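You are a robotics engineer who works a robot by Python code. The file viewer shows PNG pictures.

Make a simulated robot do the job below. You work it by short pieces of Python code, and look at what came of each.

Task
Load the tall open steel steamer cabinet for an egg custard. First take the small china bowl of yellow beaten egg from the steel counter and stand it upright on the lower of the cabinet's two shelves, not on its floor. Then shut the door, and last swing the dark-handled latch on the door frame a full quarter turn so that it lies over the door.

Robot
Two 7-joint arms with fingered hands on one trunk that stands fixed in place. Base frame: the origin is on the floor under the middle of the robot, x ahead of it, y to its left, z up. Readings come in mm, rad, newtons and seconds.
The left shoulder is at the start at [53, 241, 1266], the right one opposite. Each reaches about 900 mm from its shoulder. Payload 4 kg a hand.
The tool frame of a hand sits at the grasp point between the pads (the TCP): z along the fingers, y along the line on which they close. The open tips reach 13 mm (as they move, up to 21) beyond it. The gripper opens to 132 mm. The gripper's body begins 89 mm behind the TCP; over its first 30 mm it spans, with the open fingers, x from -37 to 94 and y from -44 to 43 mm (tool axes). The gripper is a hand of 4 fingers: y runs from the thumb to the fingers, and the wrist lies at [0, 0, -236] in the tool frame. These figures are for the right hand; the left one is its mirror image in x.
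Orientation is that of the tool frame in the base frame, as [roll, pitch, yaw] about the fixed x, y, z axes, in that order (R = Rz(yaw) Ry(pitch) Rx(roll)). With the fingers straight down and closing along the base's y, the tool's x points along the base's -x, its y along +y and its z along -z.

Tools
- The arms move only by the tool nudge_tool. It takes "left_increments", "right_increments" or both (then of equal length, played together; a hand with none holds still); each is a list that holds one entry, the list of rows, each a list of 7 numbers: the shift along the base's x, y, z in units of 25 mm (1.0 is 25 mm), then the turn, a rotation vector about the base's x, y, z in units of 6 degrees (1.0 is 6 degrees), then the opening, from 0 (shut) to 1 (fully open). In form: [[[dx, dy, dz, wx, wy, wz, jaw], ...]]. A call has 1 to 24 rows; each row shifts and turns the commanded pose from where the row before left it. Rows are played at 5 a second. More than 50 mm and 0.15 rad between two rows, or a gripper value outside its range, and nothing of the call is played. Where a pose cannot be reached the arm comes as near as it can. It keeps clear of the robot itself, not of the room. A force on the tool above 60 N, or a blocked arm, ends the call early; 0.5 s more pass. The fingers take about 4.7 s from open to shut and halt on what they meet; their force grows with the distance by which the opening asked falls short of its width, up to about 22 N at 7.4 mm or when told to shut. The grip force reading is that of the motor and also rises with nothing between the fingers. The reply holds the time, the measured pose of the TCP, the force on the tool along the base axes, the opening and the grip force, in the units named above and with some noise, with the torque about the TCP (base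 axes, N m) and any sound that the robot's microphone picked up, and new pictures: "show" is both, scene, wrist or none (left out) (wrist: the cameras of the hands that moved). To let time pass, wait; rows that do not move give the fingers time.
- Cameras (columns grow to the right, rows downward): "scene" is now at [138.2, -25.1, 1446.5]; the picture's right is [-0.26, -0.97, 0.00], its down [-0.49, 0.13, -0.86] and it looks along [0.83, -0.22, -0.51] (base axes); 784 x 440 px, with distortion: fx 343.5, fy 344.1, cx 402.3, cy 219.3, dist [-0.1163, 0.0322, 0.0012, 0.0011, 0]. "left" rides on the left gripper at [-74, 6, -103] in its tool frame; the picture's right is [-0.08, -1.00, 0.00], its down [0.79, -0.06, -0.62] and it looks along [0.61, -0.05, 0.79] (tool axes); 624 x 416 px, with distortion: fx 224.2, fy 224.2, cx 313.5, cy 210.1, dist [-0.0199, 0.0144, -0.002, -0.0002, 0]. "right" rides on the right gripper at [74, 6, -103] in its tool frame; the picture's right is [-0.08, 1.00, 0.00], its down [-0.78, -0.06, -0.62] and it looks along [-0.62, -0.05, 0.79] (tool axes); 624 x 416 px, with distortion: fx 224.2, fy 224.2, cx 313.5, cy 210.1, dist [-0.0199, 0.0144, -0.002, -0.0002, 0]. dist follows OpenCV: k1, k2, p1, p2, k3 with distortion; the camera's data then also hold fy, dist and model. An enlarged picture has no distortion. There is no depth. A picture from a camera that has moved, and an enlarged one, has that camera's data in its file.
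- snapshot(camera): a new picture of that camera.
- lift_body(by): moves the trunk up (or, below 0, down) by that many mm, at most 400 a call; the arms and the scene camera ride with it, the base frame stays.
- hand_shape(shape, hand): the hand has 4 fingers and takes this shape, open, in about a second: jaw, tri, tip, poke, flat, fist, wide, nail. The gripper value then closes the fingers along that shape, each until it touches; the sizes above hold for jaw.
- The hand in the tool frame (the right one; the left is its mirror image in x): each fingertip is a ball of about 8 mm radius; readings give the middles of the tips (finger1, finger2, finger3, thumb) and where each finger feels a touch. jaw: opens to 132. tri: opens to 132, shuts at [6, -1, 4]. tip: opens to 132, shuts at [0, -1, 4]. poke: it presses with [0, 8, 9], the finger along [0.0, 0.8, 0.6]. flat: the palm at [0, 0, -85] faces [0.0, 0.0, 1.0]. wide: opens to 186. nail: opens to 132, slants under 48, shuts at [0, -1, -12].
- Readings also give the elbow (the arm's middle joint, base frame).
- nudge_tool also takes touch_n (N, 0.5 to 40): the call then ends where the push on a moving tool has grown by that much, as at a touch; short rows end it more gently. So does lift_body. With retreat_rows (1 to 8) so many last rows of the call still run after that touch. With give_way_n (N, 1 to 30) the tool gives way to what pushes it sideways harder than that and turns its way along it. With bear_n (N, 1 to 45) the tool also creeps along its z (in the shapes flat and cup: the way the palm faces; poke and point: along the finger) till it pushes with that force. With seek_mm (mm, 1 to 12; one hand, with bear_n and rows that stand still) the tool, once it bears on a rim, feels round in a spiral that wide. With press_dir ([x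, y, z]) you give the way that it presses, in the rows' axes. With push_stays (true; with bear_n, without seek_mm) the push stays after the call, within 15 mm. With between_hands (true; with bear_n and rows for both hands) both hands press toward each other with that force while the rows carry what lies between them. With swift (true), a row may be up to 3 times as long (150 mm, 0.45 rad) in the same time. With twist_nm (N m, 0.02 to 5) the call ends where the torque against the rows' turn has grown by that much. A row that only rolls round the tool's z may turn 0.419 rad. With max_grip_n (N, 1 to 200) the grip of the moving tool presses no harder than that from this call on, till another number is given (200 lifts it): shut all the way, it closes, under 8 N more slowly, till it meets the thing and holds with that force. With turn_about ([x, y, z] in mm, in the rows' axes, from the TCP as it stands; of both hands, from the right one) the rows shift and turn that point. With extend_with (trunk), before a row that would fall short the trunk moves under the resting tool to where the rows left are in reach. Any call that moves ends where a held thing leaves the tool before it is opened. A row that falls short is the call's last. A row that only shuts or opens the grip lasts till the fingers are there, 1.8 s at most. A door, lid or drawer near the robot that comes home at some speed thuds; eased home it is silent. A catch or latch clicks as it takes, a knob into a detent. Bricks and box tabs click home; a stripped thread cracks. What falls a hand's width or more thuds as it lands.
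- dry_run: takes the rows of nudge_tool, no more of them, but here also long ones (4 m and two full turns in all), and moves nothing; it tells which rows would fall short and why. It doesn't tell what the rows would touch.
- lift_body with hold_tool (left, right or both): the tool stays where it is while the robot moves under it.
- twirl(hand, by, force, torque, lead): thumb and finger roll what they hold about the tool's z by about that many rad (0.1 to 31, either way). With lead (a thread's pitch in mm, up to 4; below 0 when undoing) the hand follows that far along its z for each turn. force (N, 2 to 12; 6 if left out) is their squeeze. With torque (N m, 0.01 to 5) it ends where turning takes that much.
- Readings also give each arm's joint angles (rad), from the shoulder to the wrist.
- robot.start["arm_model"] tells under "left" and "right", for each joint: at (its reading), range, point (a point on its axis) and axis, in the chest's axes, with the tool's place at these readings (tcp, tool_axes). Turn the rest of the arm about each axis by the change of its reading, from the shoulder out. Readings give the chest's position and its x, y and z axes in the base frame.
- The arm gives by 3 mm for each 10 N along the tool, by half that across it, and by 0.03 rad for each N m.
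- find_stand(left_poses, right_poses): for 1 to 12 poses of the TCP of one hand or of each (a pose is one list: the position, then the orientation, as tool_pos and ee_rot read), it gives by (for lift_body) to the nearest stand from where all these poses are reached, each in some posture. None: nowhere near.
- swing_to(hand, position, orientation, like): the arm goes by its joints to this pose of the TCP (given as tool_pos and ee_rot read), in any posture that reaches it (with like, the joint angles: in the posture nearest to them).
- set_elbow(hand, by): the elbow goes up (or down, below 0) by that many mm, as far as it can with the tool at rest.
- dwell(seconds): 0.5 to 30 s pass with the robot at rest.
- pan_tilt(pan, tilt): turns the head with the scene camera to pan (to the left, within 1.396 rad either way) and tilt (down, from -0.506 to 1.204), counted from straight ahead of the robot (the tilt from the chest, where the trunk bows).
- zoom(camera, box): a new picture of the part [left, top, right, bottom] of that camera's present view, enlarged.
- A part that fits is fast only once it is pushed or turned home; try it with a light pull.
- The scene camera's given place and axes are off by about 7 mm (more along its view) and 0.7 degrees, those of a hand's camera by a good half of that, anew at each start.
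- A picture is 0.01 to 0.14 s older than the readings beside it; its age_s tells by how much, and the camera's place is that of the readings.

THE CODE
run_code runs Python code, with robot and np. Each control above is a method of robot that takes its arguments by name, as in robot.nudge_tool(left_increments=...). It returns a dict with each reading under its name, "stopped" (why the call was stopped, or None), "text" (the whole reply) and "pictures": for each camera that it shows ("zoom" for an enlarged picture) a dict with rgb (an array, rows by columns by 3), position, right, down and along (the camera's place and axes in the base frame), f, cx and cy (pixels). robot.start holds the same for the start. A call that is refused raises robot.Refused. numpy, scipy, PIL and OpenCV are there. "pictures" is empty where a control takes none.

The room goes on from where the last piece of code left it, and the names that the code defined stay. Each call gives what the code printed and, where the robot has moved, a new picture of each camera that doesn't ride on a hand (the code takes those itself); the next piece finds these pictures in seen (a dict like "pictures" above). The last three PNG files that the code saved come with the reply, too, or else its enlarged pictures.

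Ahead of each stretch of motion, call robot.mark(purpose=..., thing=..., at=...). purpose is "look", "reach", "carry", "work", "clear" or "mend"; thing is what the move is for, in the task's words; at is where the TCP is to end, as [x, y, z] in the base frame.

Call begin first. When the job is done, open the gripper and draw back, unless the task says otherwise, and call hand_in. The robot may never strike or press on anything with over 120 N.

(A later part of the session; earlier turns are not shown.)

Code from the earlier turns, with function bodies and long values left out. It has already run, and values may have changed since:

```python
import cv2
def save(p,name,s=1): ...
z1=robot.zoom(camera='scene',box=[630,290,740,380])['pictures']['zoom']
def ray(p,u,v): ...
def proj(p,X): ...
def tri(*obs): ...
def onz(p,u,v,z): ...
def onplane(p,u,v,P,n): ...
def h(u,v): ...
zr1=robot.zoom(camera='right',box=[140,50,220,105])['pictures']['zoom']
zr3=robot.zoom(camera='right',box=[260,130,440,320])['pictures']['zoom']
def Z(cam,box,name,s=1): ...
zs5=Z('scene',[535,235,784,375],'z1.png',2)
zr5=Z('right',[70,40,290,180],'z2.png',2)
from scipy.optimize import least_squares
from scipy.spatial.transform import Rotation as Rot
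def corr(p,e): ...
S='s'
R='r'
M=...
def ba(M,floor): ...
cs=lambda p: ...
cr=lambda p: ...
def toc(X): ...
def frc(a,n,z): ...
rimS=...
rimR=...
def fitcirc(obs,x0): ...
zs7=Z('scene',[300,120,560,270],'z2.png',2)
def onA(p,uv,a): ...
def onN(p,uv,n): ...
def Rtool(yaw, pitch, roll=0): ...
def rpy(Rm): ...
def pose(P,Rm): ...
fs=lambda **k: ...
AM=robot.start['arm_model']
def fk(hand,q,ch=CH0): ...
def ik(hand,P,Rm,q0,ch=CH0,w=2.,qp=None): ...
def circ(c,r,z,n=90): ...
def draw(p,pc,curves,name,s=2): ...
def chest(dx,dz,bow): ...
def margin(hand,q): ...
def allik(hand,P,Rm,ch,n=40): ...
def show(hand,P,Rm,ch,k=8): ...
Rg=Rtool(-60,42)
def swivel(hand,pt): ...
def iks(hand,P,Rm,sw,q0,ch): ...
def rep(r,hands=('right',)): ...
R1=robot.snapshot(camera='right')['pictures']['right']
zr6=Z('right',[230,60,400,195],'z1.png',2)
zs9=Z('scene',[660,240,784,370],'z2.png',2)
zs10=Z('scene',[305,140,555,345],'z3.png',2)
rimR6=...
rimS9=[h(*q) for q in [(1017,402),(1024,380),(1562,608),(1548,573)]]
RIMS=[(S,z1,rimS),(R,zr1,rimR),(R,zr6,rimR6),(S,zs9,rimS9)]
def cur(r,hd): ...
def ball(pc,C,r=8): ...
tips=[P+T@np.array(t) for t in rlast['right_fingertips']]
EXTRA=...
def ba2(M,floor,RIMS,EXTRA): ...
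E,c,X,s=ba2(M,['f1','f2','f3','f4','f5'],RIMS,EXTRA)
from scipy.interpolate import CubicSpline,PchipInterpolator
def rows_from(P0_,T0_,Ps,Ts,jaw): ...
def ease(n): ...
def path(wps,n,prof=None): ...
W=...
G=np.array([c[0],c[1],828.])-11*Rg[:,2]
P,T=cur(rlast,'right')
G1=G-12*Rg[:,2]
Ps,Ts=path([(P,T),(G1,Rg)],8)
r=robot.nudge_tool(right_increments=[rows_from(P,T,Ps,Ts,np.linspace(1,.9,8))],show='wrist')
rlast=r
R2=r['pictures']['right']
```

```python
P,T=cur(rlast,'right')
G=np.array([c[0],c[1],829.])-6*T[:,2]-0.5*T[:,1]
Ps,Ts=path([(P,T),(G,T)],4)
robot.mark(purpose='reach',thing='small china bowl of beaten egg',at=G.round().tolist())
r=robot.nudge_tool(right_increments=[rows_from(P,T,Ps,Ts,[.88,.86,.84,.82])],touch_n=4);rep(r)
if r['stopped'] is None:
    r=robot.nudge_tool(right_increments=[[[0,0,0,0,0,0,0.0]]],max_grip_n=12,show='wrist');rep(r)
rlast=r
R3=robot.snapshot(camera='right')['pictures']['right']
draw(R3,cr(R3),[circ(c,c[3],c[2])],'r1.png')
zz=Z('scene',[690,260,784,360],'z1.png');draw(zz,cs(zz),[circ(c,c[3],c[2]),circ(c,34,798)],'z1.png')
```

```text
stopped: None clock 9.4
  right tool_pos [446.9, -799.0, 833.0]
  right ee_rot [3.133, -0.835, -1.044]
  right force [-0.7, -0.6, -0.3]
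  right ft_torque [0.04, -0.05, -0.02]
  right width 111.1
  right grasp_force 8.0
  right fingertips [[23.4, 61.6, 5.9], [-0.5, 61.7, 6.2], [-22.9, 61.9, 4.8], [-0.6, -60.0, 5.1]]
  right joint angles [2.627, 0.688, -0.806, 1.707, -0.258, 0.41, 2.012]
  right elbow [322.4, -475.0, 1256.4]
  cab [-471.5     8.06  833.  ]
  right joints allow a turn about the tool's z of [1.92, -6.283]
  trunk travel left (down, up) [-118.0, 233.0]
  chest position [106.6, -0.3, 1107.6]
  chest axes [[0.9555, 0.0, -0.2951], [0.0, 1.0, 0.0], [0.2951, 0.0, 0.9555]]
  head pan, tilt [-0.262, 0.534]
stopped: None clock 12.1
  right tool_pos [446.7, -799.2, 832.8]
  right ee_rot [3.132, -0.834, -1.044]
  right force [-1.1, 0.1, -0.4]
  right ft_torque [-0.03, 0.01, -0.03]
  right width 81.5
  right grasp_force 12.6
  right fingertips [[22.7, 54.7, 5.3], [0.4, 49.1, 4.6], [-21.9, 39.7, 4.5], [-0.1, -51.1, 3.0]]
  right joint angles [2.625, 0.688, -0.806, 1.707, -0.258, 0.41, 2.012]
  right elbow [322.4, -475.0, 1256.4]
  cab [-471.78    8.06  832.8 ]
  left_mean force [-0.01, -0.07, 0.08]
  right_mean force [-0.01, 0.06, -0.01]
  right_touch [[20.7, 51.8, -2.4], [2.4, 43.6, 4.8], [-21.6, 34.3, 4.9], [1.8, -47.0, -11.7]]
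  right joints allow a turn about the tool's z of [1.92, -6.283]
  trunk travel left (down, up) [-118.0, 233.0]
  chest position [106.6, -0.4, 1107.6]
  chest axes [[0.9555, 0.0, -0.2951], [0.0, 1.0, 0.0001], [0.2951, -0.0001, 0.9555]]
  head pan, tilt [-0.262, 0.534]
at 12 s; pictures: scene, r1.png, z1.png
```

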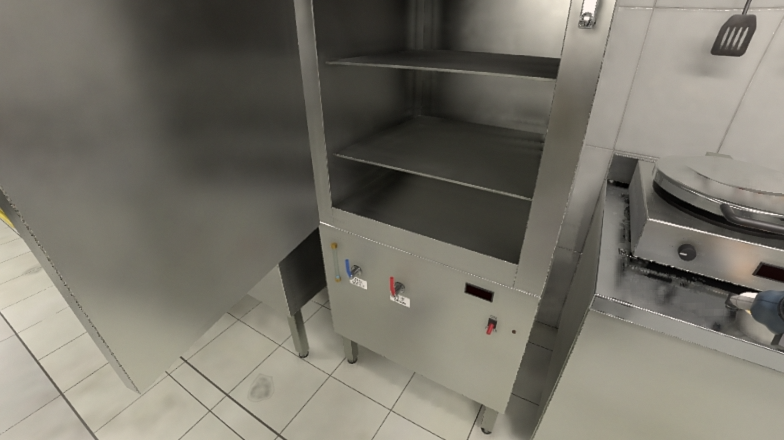

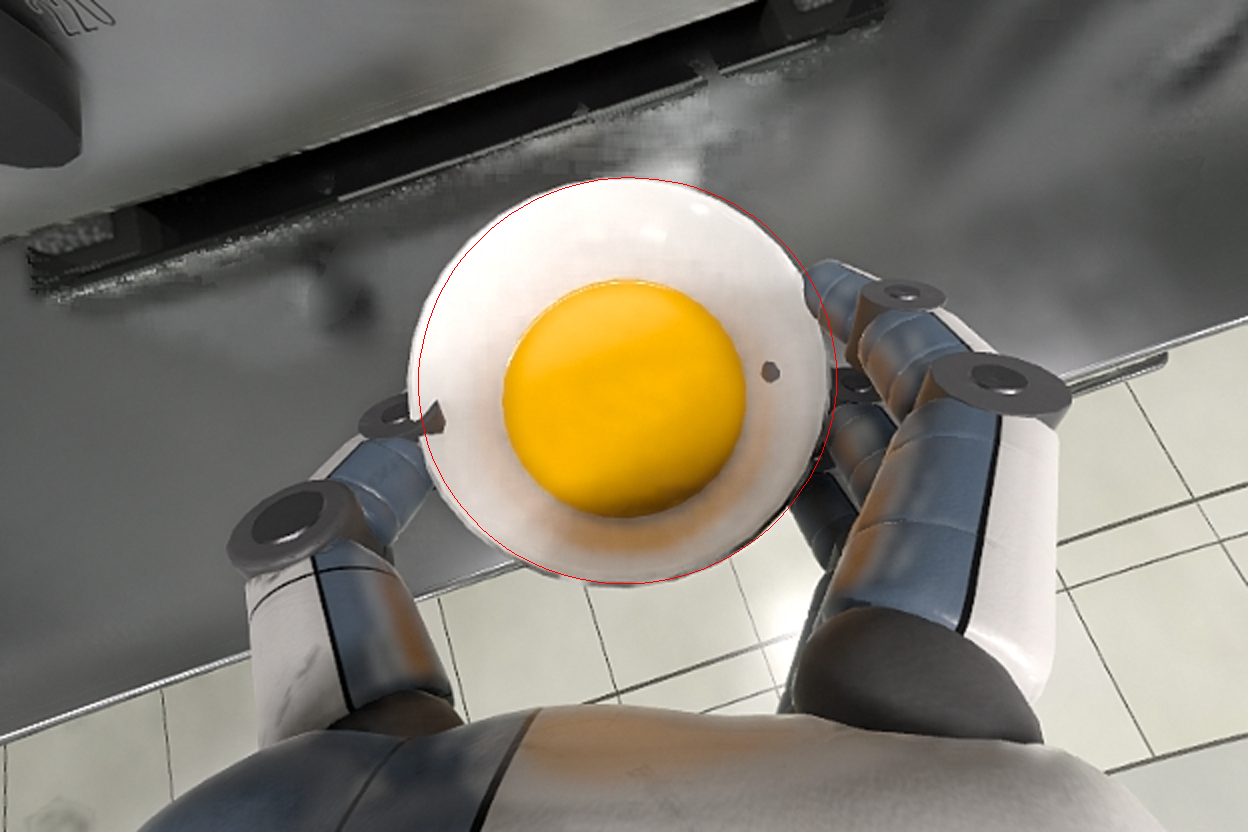

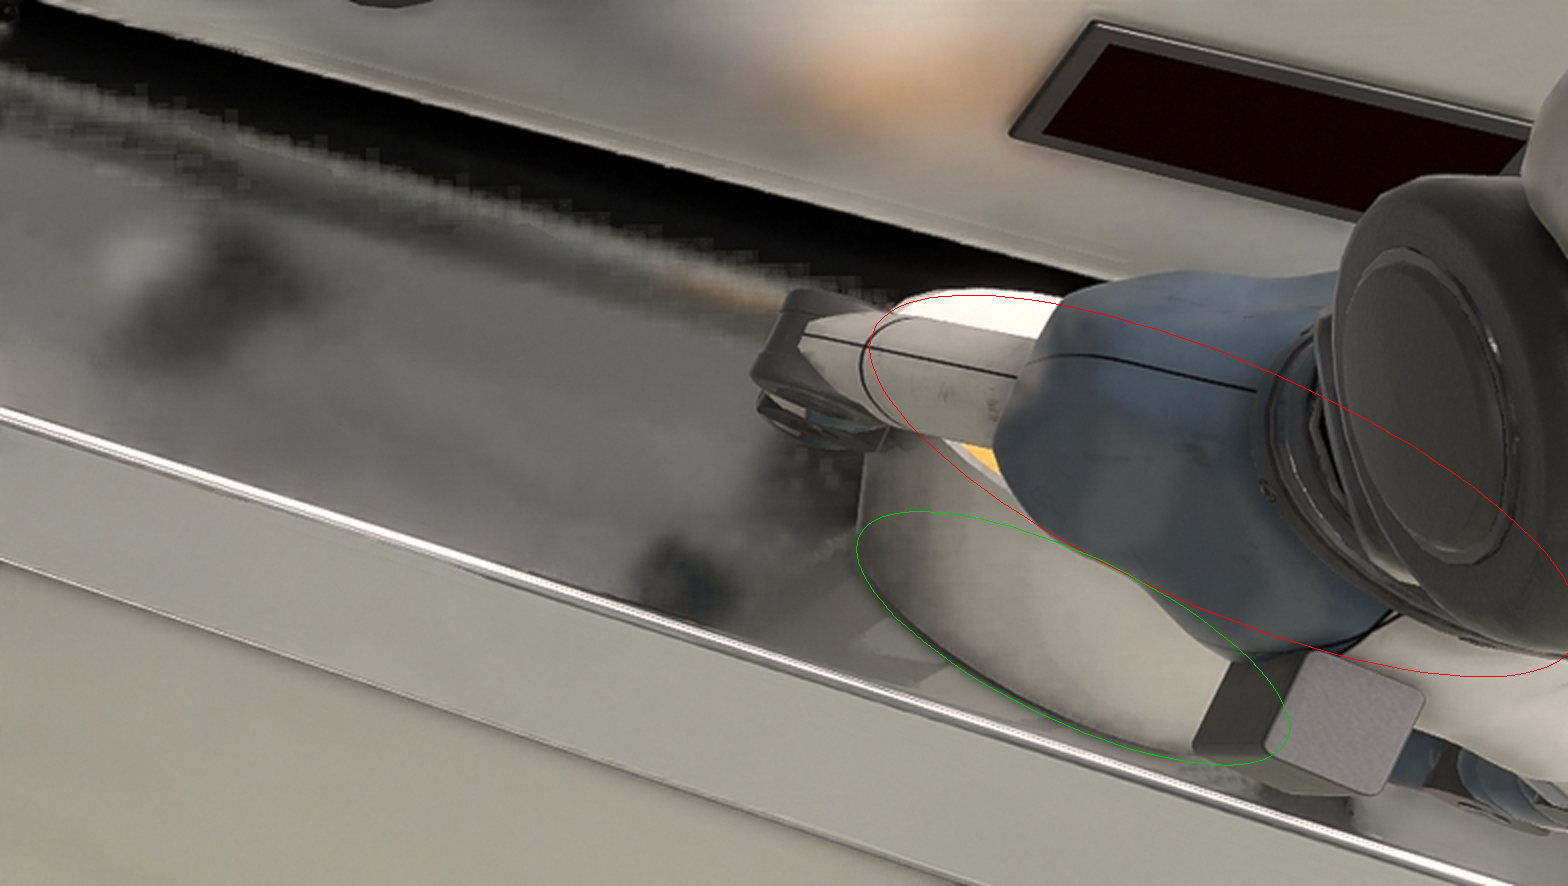

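```python
P,T=cur(rlast,'right');Pg,Tg=P.copy(),T.copy()
Ps,Ts=path([(P,T),(P+[0,0,70],T)],8)
robot.mark(purpose='carry',thing='small china bowl of beaten egg',at=frc(120,115,983).round().tolist())
r=robot.nudge_tool(right_increments=[rows_from(P,T,Ps,Ts,0)],show='wrist');rep(r);rlast=r
R4=r['pictures']['right'];P,T=cur(r,'right')
def held(C,P,T): return P+(C-Pg)@Tg@T.T
draw(R4,cr(R4),[held(circ(c,c[3],c[2]),P,T)],'r1.png')
```

```text
stopped: None clock 14.2
  right tool_pos [445.5, -798.4, 902.9]
  right ee_rot [3.132, -0.834, -1.044]
  right force [0.5, -0.5, -1.9]
  right ft_torque [0.0, 0.01, 0.03]
  right width 81.0
  right grasp_force 12.0
  right fingertips [[22.7, 54.7, 5.3], [0.4, 49.1, 4.6], [-22.0, 38.7, 4.8], [-0.1, -51.1, 3.0]]
  right joint angles [2.836, 0.611, -0.902, 1.756, -0.309, 0.286, 1.991]
  right elbow [293.9, -459.1, 1310.4]
  cab [-472.06    6.65  902.9 ]
  right_touch [[20.6, 52.2, -2.5], [2.2, 43.6, 4.9], [-20.9, 33.6, 5.3], [2.2, -47.5, -12.4]]
  right joints allow a turn about the tool's z of [1.571, -6.283]
  trunk travel left (down, up) [-118.0, 233.0]
  chest position [106.8, -0.5, 1107.5]
  chest axes [[0.9554, 0.0, -0.2953], [0.0, 1.0, 0.0002], [0.2953, -0.0001, 0.9554]]
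  head pan, tilt [-0.262, 0.534]
at 14 s; pictures: scene, r1.png
```

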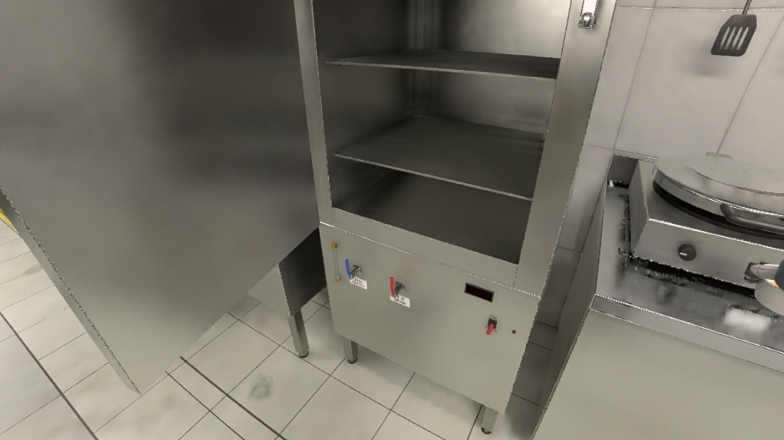

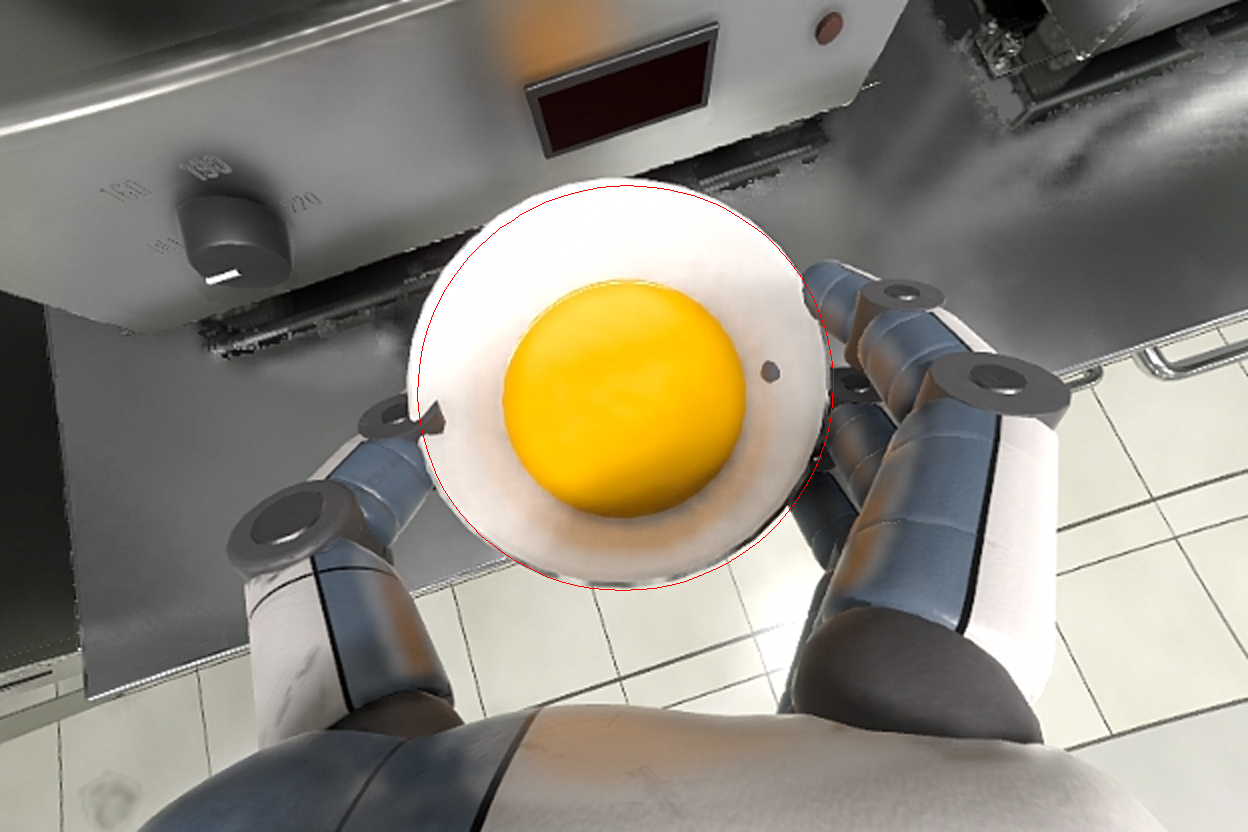

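```python
def chof(r): return (np.array(r['chest position']),np.array(r['chest axes']).T)
CH=chof(rlast)
def Ry_(yaw): return Rot.from_euler('z',yaw+60,degrees=True).as_matrix()@Tg
P,T=cur(rlast,'right')
W=[(P,T),(frc(-400,-20,965),Ry_(-55)),(frc(-260,-85,1000),Ry_(-46)),(frc(-120,-112,1008),Ry_(-38)),(frc(0,-112,1010),Ry_(-31)),(frc(95,-85,1010),Ry_(-27))]
Ps,Ts=path(W,24)
def sim(hand,Ps,Ts,q,ch,step=1):
    q=np.array(q)
    for i,(p,t) in enumerate(zip(Ps,Ts)):
        q,e=ik(hand,p,t,q,ch,w=1);pt=fk(hand,q,ch)[2]
        if i%step==0 or i==len(Ps)-1: print(toc(p).round(),q,round(e,1),round(margin(hand,q),2),pt[3].round(),toc(pt[5]).round())
    return q
q=sim('right',Ps,Ts,rlast['right_joint angles'],CH)
rows=rows_from(P,T,Ps,Ts,0);print(np.abs(np.linalg.norm(np.array(rows)[:,:3],axis=1)).max()*25)
print(robot.dry_run(right_increments=[rows])['text'])
for ch in (CH,chest(97,-210,22.2),chest(110,-240,25.3)):
    S_=fk('right',q,ch)[2][1];print('shoulder',S_,toc(S_))
    for a,n,yaw in [(105,100,-27),(110,115,-27),(115,125,-27),(120,110,-22),(130,120,-22)]:
        t=Ry_(yaw);w=frc(a,n,990)-236*t[:,2];al=np.radians(yaw+45)
        print(a,n,yaw,round(np.linalg.norm(w-S_)),'corner dist',round(a*np.cos(al)-n*np.sin(al)))
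```

```text
[-470.    6.  905.] [ 2.84  0.61 -0.91  1.76 -0.31  0.29  1.99] 0.0 0.13 [ 293. -457. 1312.] [-424. -163. 1064.]
[-465.    4.  911.] [ 2.85  0.59 -0.91  1.78 -0.31  0.28  1.99] 0.0 0.11 [ 292. -452. 1318.] [-419. -165. 1070.]
[-456.    1.  921.] [ 2.88  0.56 -0.91  1.8  -0.31  0.27  1.99] 0.0 0.09 [ 291. -445. 1326.] [-412. -168. 1080.]
[-443.   -3.  934.] [ 2.9   0.52 -0.91  1.83 -0.32  0.26  1.99] 0.0 0.06 [ 288. -433. 1337.] [-402. -174. 1093.]
[-427.   -9.  949.] [ 2.93  0.47 -0.9   1.87 -0.32  0.25  1.99] 0.0 0.04 [ 286. -419. 1350.] [-389. -181. 1107.]
[-406.  -17.  962.] [ 2.96  0.42 -0.89  1.92 -0.32  0.24  1.99] 0.0 0.01 [ 285. -403. 1361.] [-373. -189. 1121.]
[-382.  -28.  972.] [ 2.96  0.35 -0.88  1.97 -0.36  0.25  2.06] 0.0 0.01 [ 290. -380. 1371.] [-353. -201. 1131.]
[-353.  -43.  982.] [ 2.96  0.26 -0.86  2.03 -0.41  0.26  2.15] 0.0 0.01 [ 295. -353. 1380.] [-331. -216. 1141.]
[-321.  -60.  990.] [ 2.96  0.17 -0.83  2.1  -0.45  0.28  2.23] 0.0 0.01 [ 300. -322. 1388.] [-305. -234. 1149.]
[-286.  -76.  997.] [ 2.96  0.08 -0.79  2.15 -0.47  0.28  2.29] 0.0 0.01 [ 303. -290. 1393.] [-276. -251. 1156.]
[-249.  -88. 1001.] [ 2.96  0.   -0.73  2.18 -0.46  0.27  2.32] 0.0 0.01 [ 306. -263. 1395.] [-246. -263. 1160.]
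[-210.  -99. 1004.] [ 2.96 -0.07 -0.67  2.19 -0.43  0.25  2.35] 0.0 0.01 [ 307. -237. 1395.] [-214. -274. 1163.]
[-170. -107. 1006.] [ 2.95 -0.13 -0.6   2.18 -0.4   0.22  2.37] 0.0 0.01 [ 309. -214. 1392.] [-181. -282. 1165.]
[-131. -112. 1008.] [ 2.94 -0.18 -0.53  2.15 -0.38  0.19  2.4 ] 0.0 0.02 [ 311. -196. 1388.] [-149. -286. 1167.]
[ -93. -112. 1009.] [ 2.93 -0.21 -0.47  2.1  -0.36  0.14  2.41] 0.0 0.04 [ 316. -185. 1383.] [-117. -285. 1168.]
[ -56. -112. 1009.] [ 2.91 -0.23 -0.42  2.03 -0.36  0.1   2.43] 0.0 0.06 [ 321. -176. 1378.] [ -88. -284. 1168.]
[ -23. -112. 1010.] [ 2.89 -0.24 -0.38  1.97 -0.35  0.06  2.43] 0.0 0.08 [ 326. -170. 1372.] [ -60. -283. 1169.]
[   7. -112. 1010.] [ 2.86 -0.26 -0.35  1.91 -0.34  0.02  2.44] 0.0 0.1 [ 332. -164. 1366.] [ -34. -282. 1169.]
[  33. -108. 1010.] [ 2.83 -0.26 -0.32  1.83 -0.34 -0.02  2.45] 0.0 0.13 [ 340. -163. 1359.] [ -12. -277. 1169.]
[  55. -101. 1010.] [ 2.8  -0.25 -0.31  1.76 -0.34 -0.06  2.44] 0.0 0.15 [ 349. -165. 1353.] [   7. -269. 1169.]
[  72.  -94. 1010.] [ 2.77 -0.24 -0.29  1.69 -0.34 -0.09  2.44] 0.0 0.16 [ 357. -168. 1346.] [  22. -262. 1169.]
[  85.  -89. 1010.] [ 2.75 -0.24 -0.29  1.64 -0.34 -0.12  2.44] 0.0 0.17 [ 363. -170. 1341.] [  33. -257. 1169.]
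[  92.  -86. 1010.] [ 2.73 -0.23 -0.28  1.6  -0.34 -0.13  2.43] 0.0 0.17 [ 367. -171. 1338.] [  40. -253. 1169.]
[  95.  -85. 1010.] [ 2.73 -0.23 -0.28  1.59 -0.34 -0.14  2.43] 0.0 0.17 [ 368. -172. 1337.] [  42. -252. 1169.]
40.90729521006358
every row is in reach
right fingertips at the last pose, as now bent (base frame): [[774.0, -390.0, 1025.0], [763.0, -377.0, 1008.0], [754.0, -361.0, 990.0], [808.0, -288.0, 1008.0]]
shoulder [ 125.91 -241.7  1101.55] [-304.4  -612.99 1101.55]
105 100 -27 654 corner dist 69
110 115 -27 670 corner dist 69
115 125 -27 681 corner dist 71
120 110 -22 667 corner dist 67
130 120 -22 681 corner dist 73
shoulder [ 147.92 -240.9  1048.54] [-288.28 -597.99 1048.54]
105 100 -27 639 corner dist 69
110 115 -27 654 corner dist 69
115 125 -27 665 corner dist 71
120 110 -22 652 corner dist 67
130 120 -22 666 corner dist 73
shoulder [ 160.48 -240.9  1017.55] [-279.39 -589.1  1017.55]
105 100 -27 633 corner dist 69
110 115 -27 648 corner dist 69
115 125 -27 659 corner dist 71
120 110 -22 646 corner dist 67
130 120 -22 659 corner dist 73
at 14 s; pictures: scene
```

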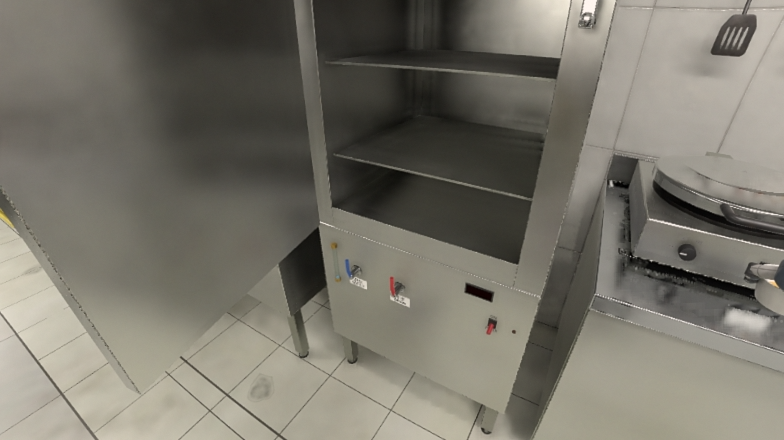

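```python
W=[(P,T),(frc(-400,-20,965),Ry_(-55)),(frc(-260,-85,1000),Ry_(-46)),(frc(-120,-108,1008),Ry_(-37)),(frc(0,-104,1008),Ry_(-29)),(frc(100,-65,1006),Ry_(-24))]
Ps,Ts=path(W,24)
rows=rows_from(P,T,Ps,Ts,0)
d=robot.dry_run(right_increments=[rows])['text'];print(d)
if d.startswith('every row'):
    robot.mark(purpose='carry',thing='small china bowl of beaten egg',at=frc(112,98,983).round().tolist())
    r=robot.nudge_tool(right_increments=[rows],show='wrist');rep(r);rlast=r
    R5=r['pictures']['right'];P,T=cur(r,'right')
    seg=lambda a,b:np.linspace(frc(*a),frc(*b),30)
    draw(R5,cr(R5),[held(circ(c,c[3],c[2]),P,T),seg((0,28,948),(400,28,948)),seg((-1,-1,788),(-1,-1,1100)),seg((-1,-1,788),(400,-1,788))],'r1.png')
    zz=Z('scene',[400,20,640,240],'z1.png',2)
```

```text
every row is in reach
right fingertips at the last pose, as now bent (base frame): [[795.0, -400.0, 1020.0], [783.0, -389.0, 1003.0], [773.0, -374.0, 986.0], [823.0, -297.0, 1004.0]]
stopped: None clock 19.2
  right tool_pos [800.3, -343.2, 1007.7]
  right ee_rot [3.129, -0.834, -0.412]
  right force [0.4, 0.1, -2.4]
  right ft_torque [0.04, -0.01, 0.0]
  right width 81.0
  right grasp_force 11.7
  right fingertips [[22.7, 54.7, 5.3], [0.4, 49.1, 4.6], [-22.0, 38.7, 4.8], [-0.1, -51.1, 3.0]]
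  right joint angles [2.693, -0.143, -0.25, 1.52, -0.414, -0.143, 2.396]
  right elbow [376.4, -200.2, 1331.7]
  cab [ 100.69  -64.35 1007.7 ]
  right_touch [[20.5, 51.7, -0.6], [2.1, 43.8, 4.6], [-20.6, 33.9, 5.4], [2.1, -47.1, -12.4]]
  right joints allow a turn about the tool's z of [1.571, -6.109]
  trunk travel left (down, up) [-118.0, 233.0]
  chest position [106.6, -0.3, 1107.6]
  chest axes [[0.9555, 0.0, -0.295], [0.0, 1.0, 0.0001], [0.295, 0.0, 0.9555]]
  head pan, tilt [-0.262, 0.534]
at 19 s; pictures: scene, r1.png, z1.png
```

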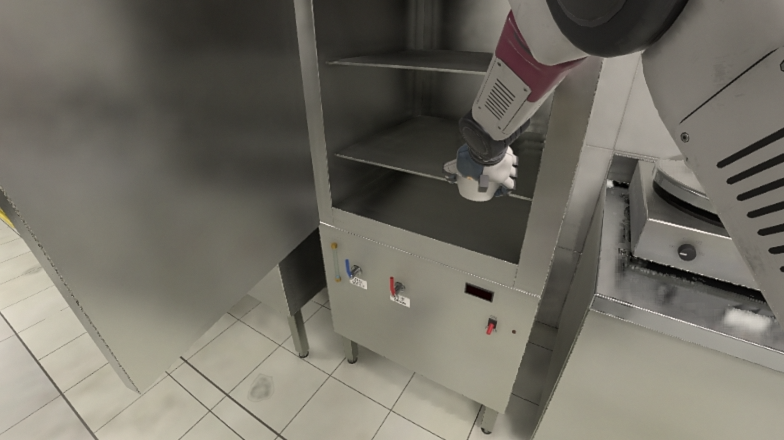

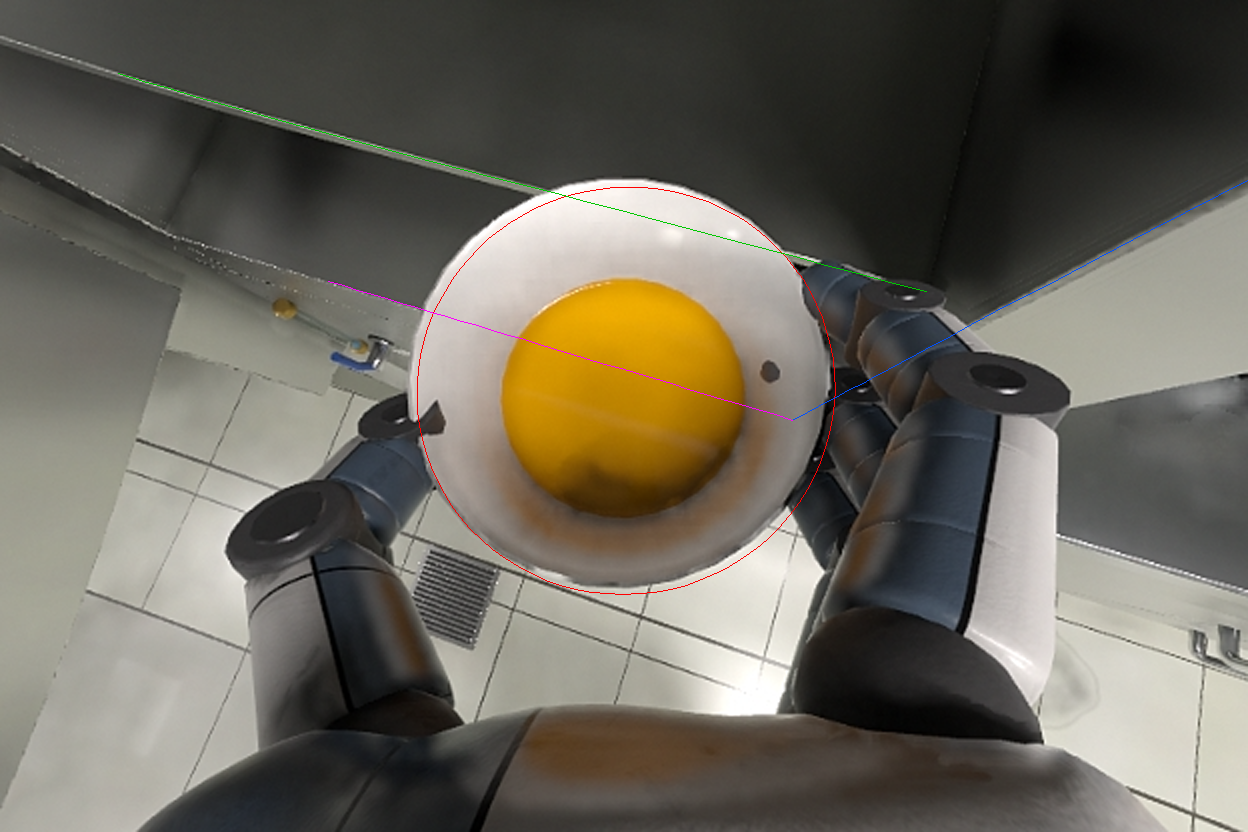

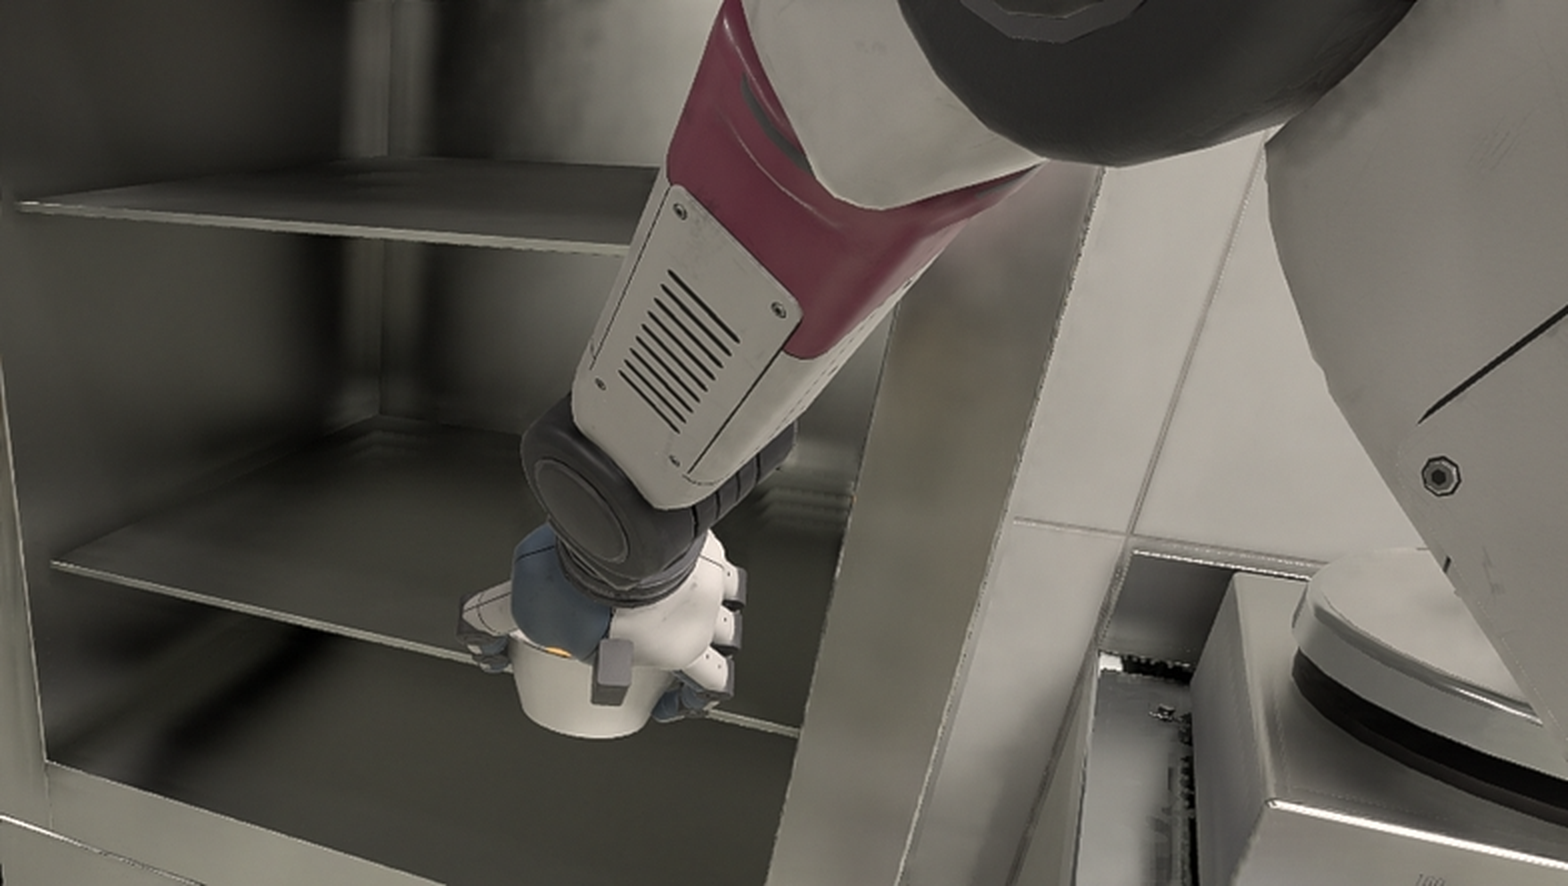

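```python
def axes(hand,q,ch):
    m=AM[hand];Rm=np.eye(3);out=[]
    for i in range(7):
        ax=np.array(m['axis'][i]);ax=ax/np.linalg.norm(ax);out.append(ch[1]@Rm@ax)
        Rm=Rm@cv2.Rodrigues(ax*(q[i]-m['at'][i]))[0]
    return np.array(out)
def ring(C,ax,r):
    u=np.cross(ax,[0.3,0.5,0.8]);u/=np.linalg.norm(u);v=np.cross(ax,u);t=np.linspace(0,2*np.pi,40)
    return C+r*(np.outer(np.cos(t),u)+np.outer(np.sin(t),v))
q=np.array(rlast['right_joint angles']);CH=chof(rlast)
ax=axes('right',q,CH);Wp=P-236*T[:,2];print(ax[5],Wp,fk('right',q,CH)[2][5])
zz=Z('scene',[440,80,560,210],'z1.png',2)
draw(zz,cs(zz),[ring(Wp+ax[5]*k,ax[5],32) for k in (-40,0,40)]+[ring(P-138*T[:,2],T[:,2],42)],'z1.png')
```

```text
[ 0.18 -0.82  0.55] [ 641.34 -270.49 1166.26] [ 641.53 -270.51 1165.79]
at 19 s; pictures: z1.png
```

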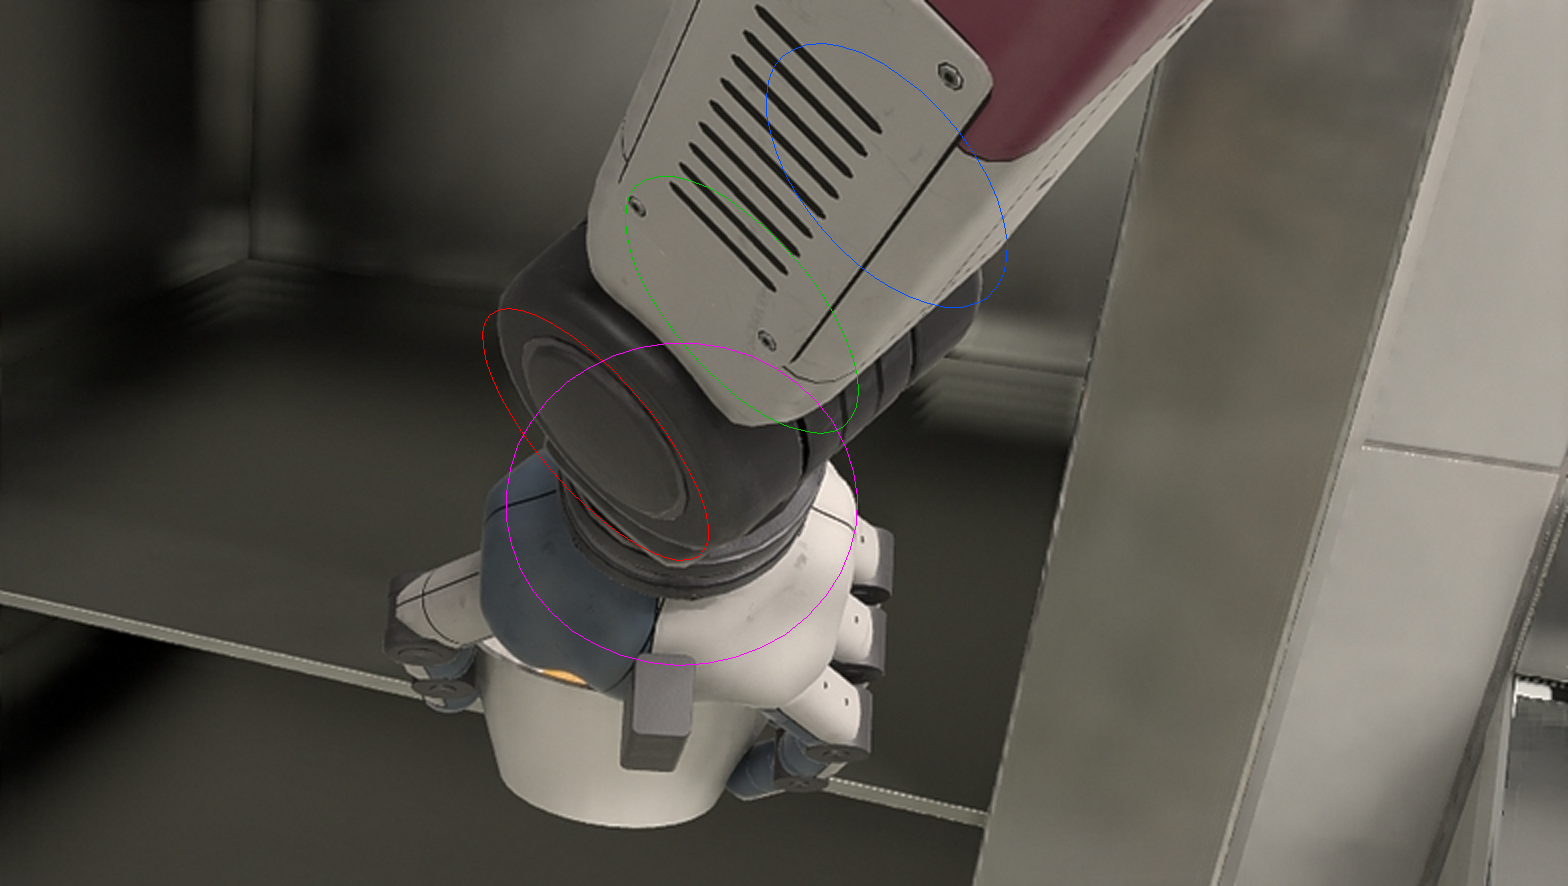

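```python
for a,n,yaw in [(115,92,-22),(115,98,-22),(115,102,-21),(115,106,-21)]:
    W=[(P,T),(frc(115,-15,1005),Ry_(-23)),(frc(a,60,1000),Ry_(yaw)),(frc(a,n,992),Ry_(yaw))]
    Ps,Ts=path(W,12);Ps.append(frc(a,n,978));Ts.append(Ts[-1])
    print(a,n,yaw,robot.dry_run(right_increments=[rows_from(P,T,Ps,Ts,0)])['text'].split('\n')[0])
    sim('right',Ps,Ts,q,CH,step=6)
```

```text
115 92 -22 every row is in reach
[ 102.  -62. 1008.] [ 2.69 -0.14 -0.25  1.51 -0.42 -0.15  2.39] 0.0 0.27 [ 380. -202. 1331.] [  40. -226. 1166.]
[ 115.   34. 1002.] [ 2.47  0.11 -0.12  1.04 -0.46 -0.35  2.19] 0.0 0.5 [ 424. -284. 1270.] [  49. -128. 1161.]
[115.  92. 978.] [ 2.22  0.23  0.03  0.6  -0.43 -0.52  2.  ] 0.0 0.56 [ 451. -318. 1188.] [  48.  -70. 1137.]
115 98 -22 every row is in reach
[ 102.  -62. 1008.] [ 2.69 -0.14 -0.25  1.51 -0.42 -0.15  2.39] 0.0 0.27 [ 380. -202. 1331.] [  40. -226. 1166.]
[ 115.   38. 1002.] [ 2.46  0.12 -0.11  1.02 -0.46 -0.35  2.18] 0.0 0.51 [ 425. -286. 1266.] [  49. -124. 1161.]
[115.  98. 978.] [ 2.18  0.23  0.05  0.52 -0.42 -0.56  1.96] 0.0 0.48 [ 453. -320. 1174.] [  48.  -64. 1137.]
115 102 -21 every row is in reach
[ 102.  -62. 1008.] [ 2.69 -0.14 -0.25  1.51 -0.42 -0.15  2.39] 0.0 0.27 [ 380. -202. 1331.] [  41. -226. 1166.]
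[ 115.   40. 1002.] [ 2.46  0.14 -0.09  1.01 -0.47 -0.35  2.15] 0.0 0.51 [ 425. -292. 1265.] [  46. -121. 1161.]
[115. 102. 978.] [ 2.15  0.25  0.09  0.46 -0.41 -0.58  1.91] 0.0 0.42 [ 454. -323. 1165.] [  45.  -59. 1137.]
115 106 -21 every row is in reach
[ 102.  -62. 1008.] [ 2.69 -0.14 -0.25  1.51 -0.42 -0.15  2.39] 0.0 0.27 [ 380. -202. 1331.] [  41. -226. 1166.]
[ 115.   42. 1002.] [ 2.45  0.15 -0.09  1.   -0.47 -0.36  2.14] 0.0 0.52 [ 426. -294. 1262.] [  46. -119. 1160.]
[115. 106. 978.] [ 2.11  0.25  0.11  0.37 -0.4  -0.62  1.88] 0.0 0.33 [ 457. -323. 1150.] [  45.  -55. 1137.]
at 19 s; pictures: scene
```

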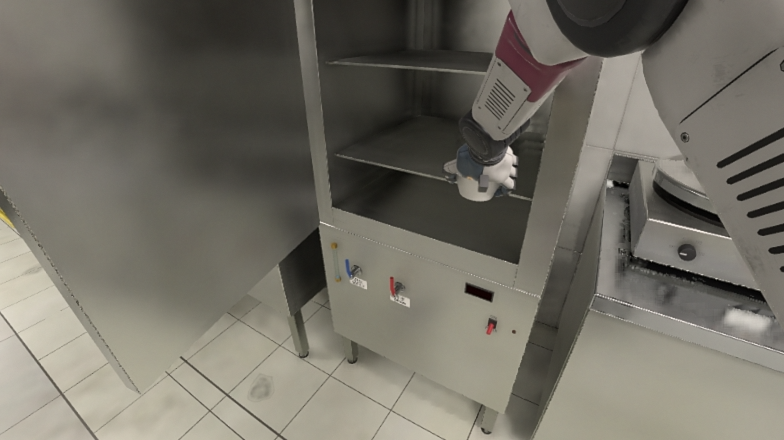

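```python
W=[(P,T),(frc(115,-15,1005),Ry_(-23)),(frc(115,60,1000),Ry_(-21)),(frc(115,105,993),Ry_(-21))]
Ps,Ts=path(W,12)
robot.mark(purpose='carry',thing='small china bowl of beaten egg',at=frc(115,105,983).round().tolist())
r=robot.nudge_tool(right_increments=[rows_from(P,T,Ps,Ts,0)]);rep(r);rlast=r
if r['stopped'] is None and np.linalg.norm(np.array(r['right_force'])-[0,0,-2])<3:
    r=robot.nudge_tool(right_increments=[[[0,0,-1.5/25,0,0,0,0]]*12],touch_n=2.5,show='wrist');rep(r);rlast=r
    save(r['pictures']['right'],'r1.png',2)
zz=Z('scene',[440,80,560,210],'z1.png',2)
```

```text
stopped: None clock 22.0
  right tool_pos [930.3, -452.2, 991.9]
  right ee_rot [3.132, -0.835, -0.36]
  right force [0.3, 0.3, -1.2]
  right ft_torque [0.0, -0.04, 0.0]
  right width 80.9
  right grasp_force 12.1
  right fingertips [[22.7, 54.7, 5.3], [0.4, 49.1, 4.6], [-22.0, 38.7, 4.8], [-0.1, -51.1, 3.0]]
  right joint angles [2.135, 0.246, 0.096, 0.384, -0.387, -0.632, 1.871]
  right elbow [455.9, -321.1, 1159.0]
  cab [115.54 104.65 991.9 ]
  right_touch [[21.1, 51.1, -2.2], [1.6, 43.1, 5.5], [-20.8, 33.6, 4.5], [2.3, -47.3, -12.3]]
  right joints allow a turn about the tool's z of [1.222, -4.887]
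  trunk travel left (down, up) [-118.0, 233.0]
  chest position [106.9, -0.4, 1107.5]
  chest axes [[0.9554, 0.0, -0.2954], [0.0, 1.0, 0.0001], [0.2954, -0.0001, 0.9554]]
  head pan, tilt [-0.262, 0.534]
stopped: stopped in row 9 (right hand): the force on the tool changed by as much as was asked; the commanded pose now lies on the row's line, as far along as the tool got clock 24.2
  right tool_pos [929.1, -453.4, 981.9]
  right ee_rot [3.126, -0.84, -0.358]
  right force [0.8, 0.6, 0.2]
  right ft_torque [-0.1, 0.04, 0.0]
  right width 80.7
  right grasp_force 12.0
  right fingertips [[22.7, 54.7, 5.3], [0.4, 49.1, 4.6], [-22.0, 38.7, 4.8], [-0.1, -51.1, 3.0]]
  right joint angles [2.133, 0.244, 0.084, 0.412, -0.389, -0.604, 1.885]
  right elbow [455.9, -321.1, 1159.0]
  cab [113.84 104.65 981.9 ]
  right_touch [[20.7, 51.9, -3.1], [2.1, 42.6, 5.1], [-21.1, 34.2, 4.8], [2.0, -47.3, -11.6]]
  right joints allow a turn about the tool's z of [1.222, -5.061]
  trunk travel left (down, up) [-118.0, 233.0]
  chest position [106.6, -0.3, 1107.6]
  chest axes [[0.9555, 0.0, -0.295], [0.0, 1.0, 0.0], [0.295, 0.0, 0.9555]]
  head pan, tilt [-0.262, 0.534]
  stopped in row 9 (right hand) the force on the tool changed by as much as was asked; the commanded pose now lies on the row's line, as far along as the tool got
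at 24 s; pictures: scene, r1.png, z1.png
```

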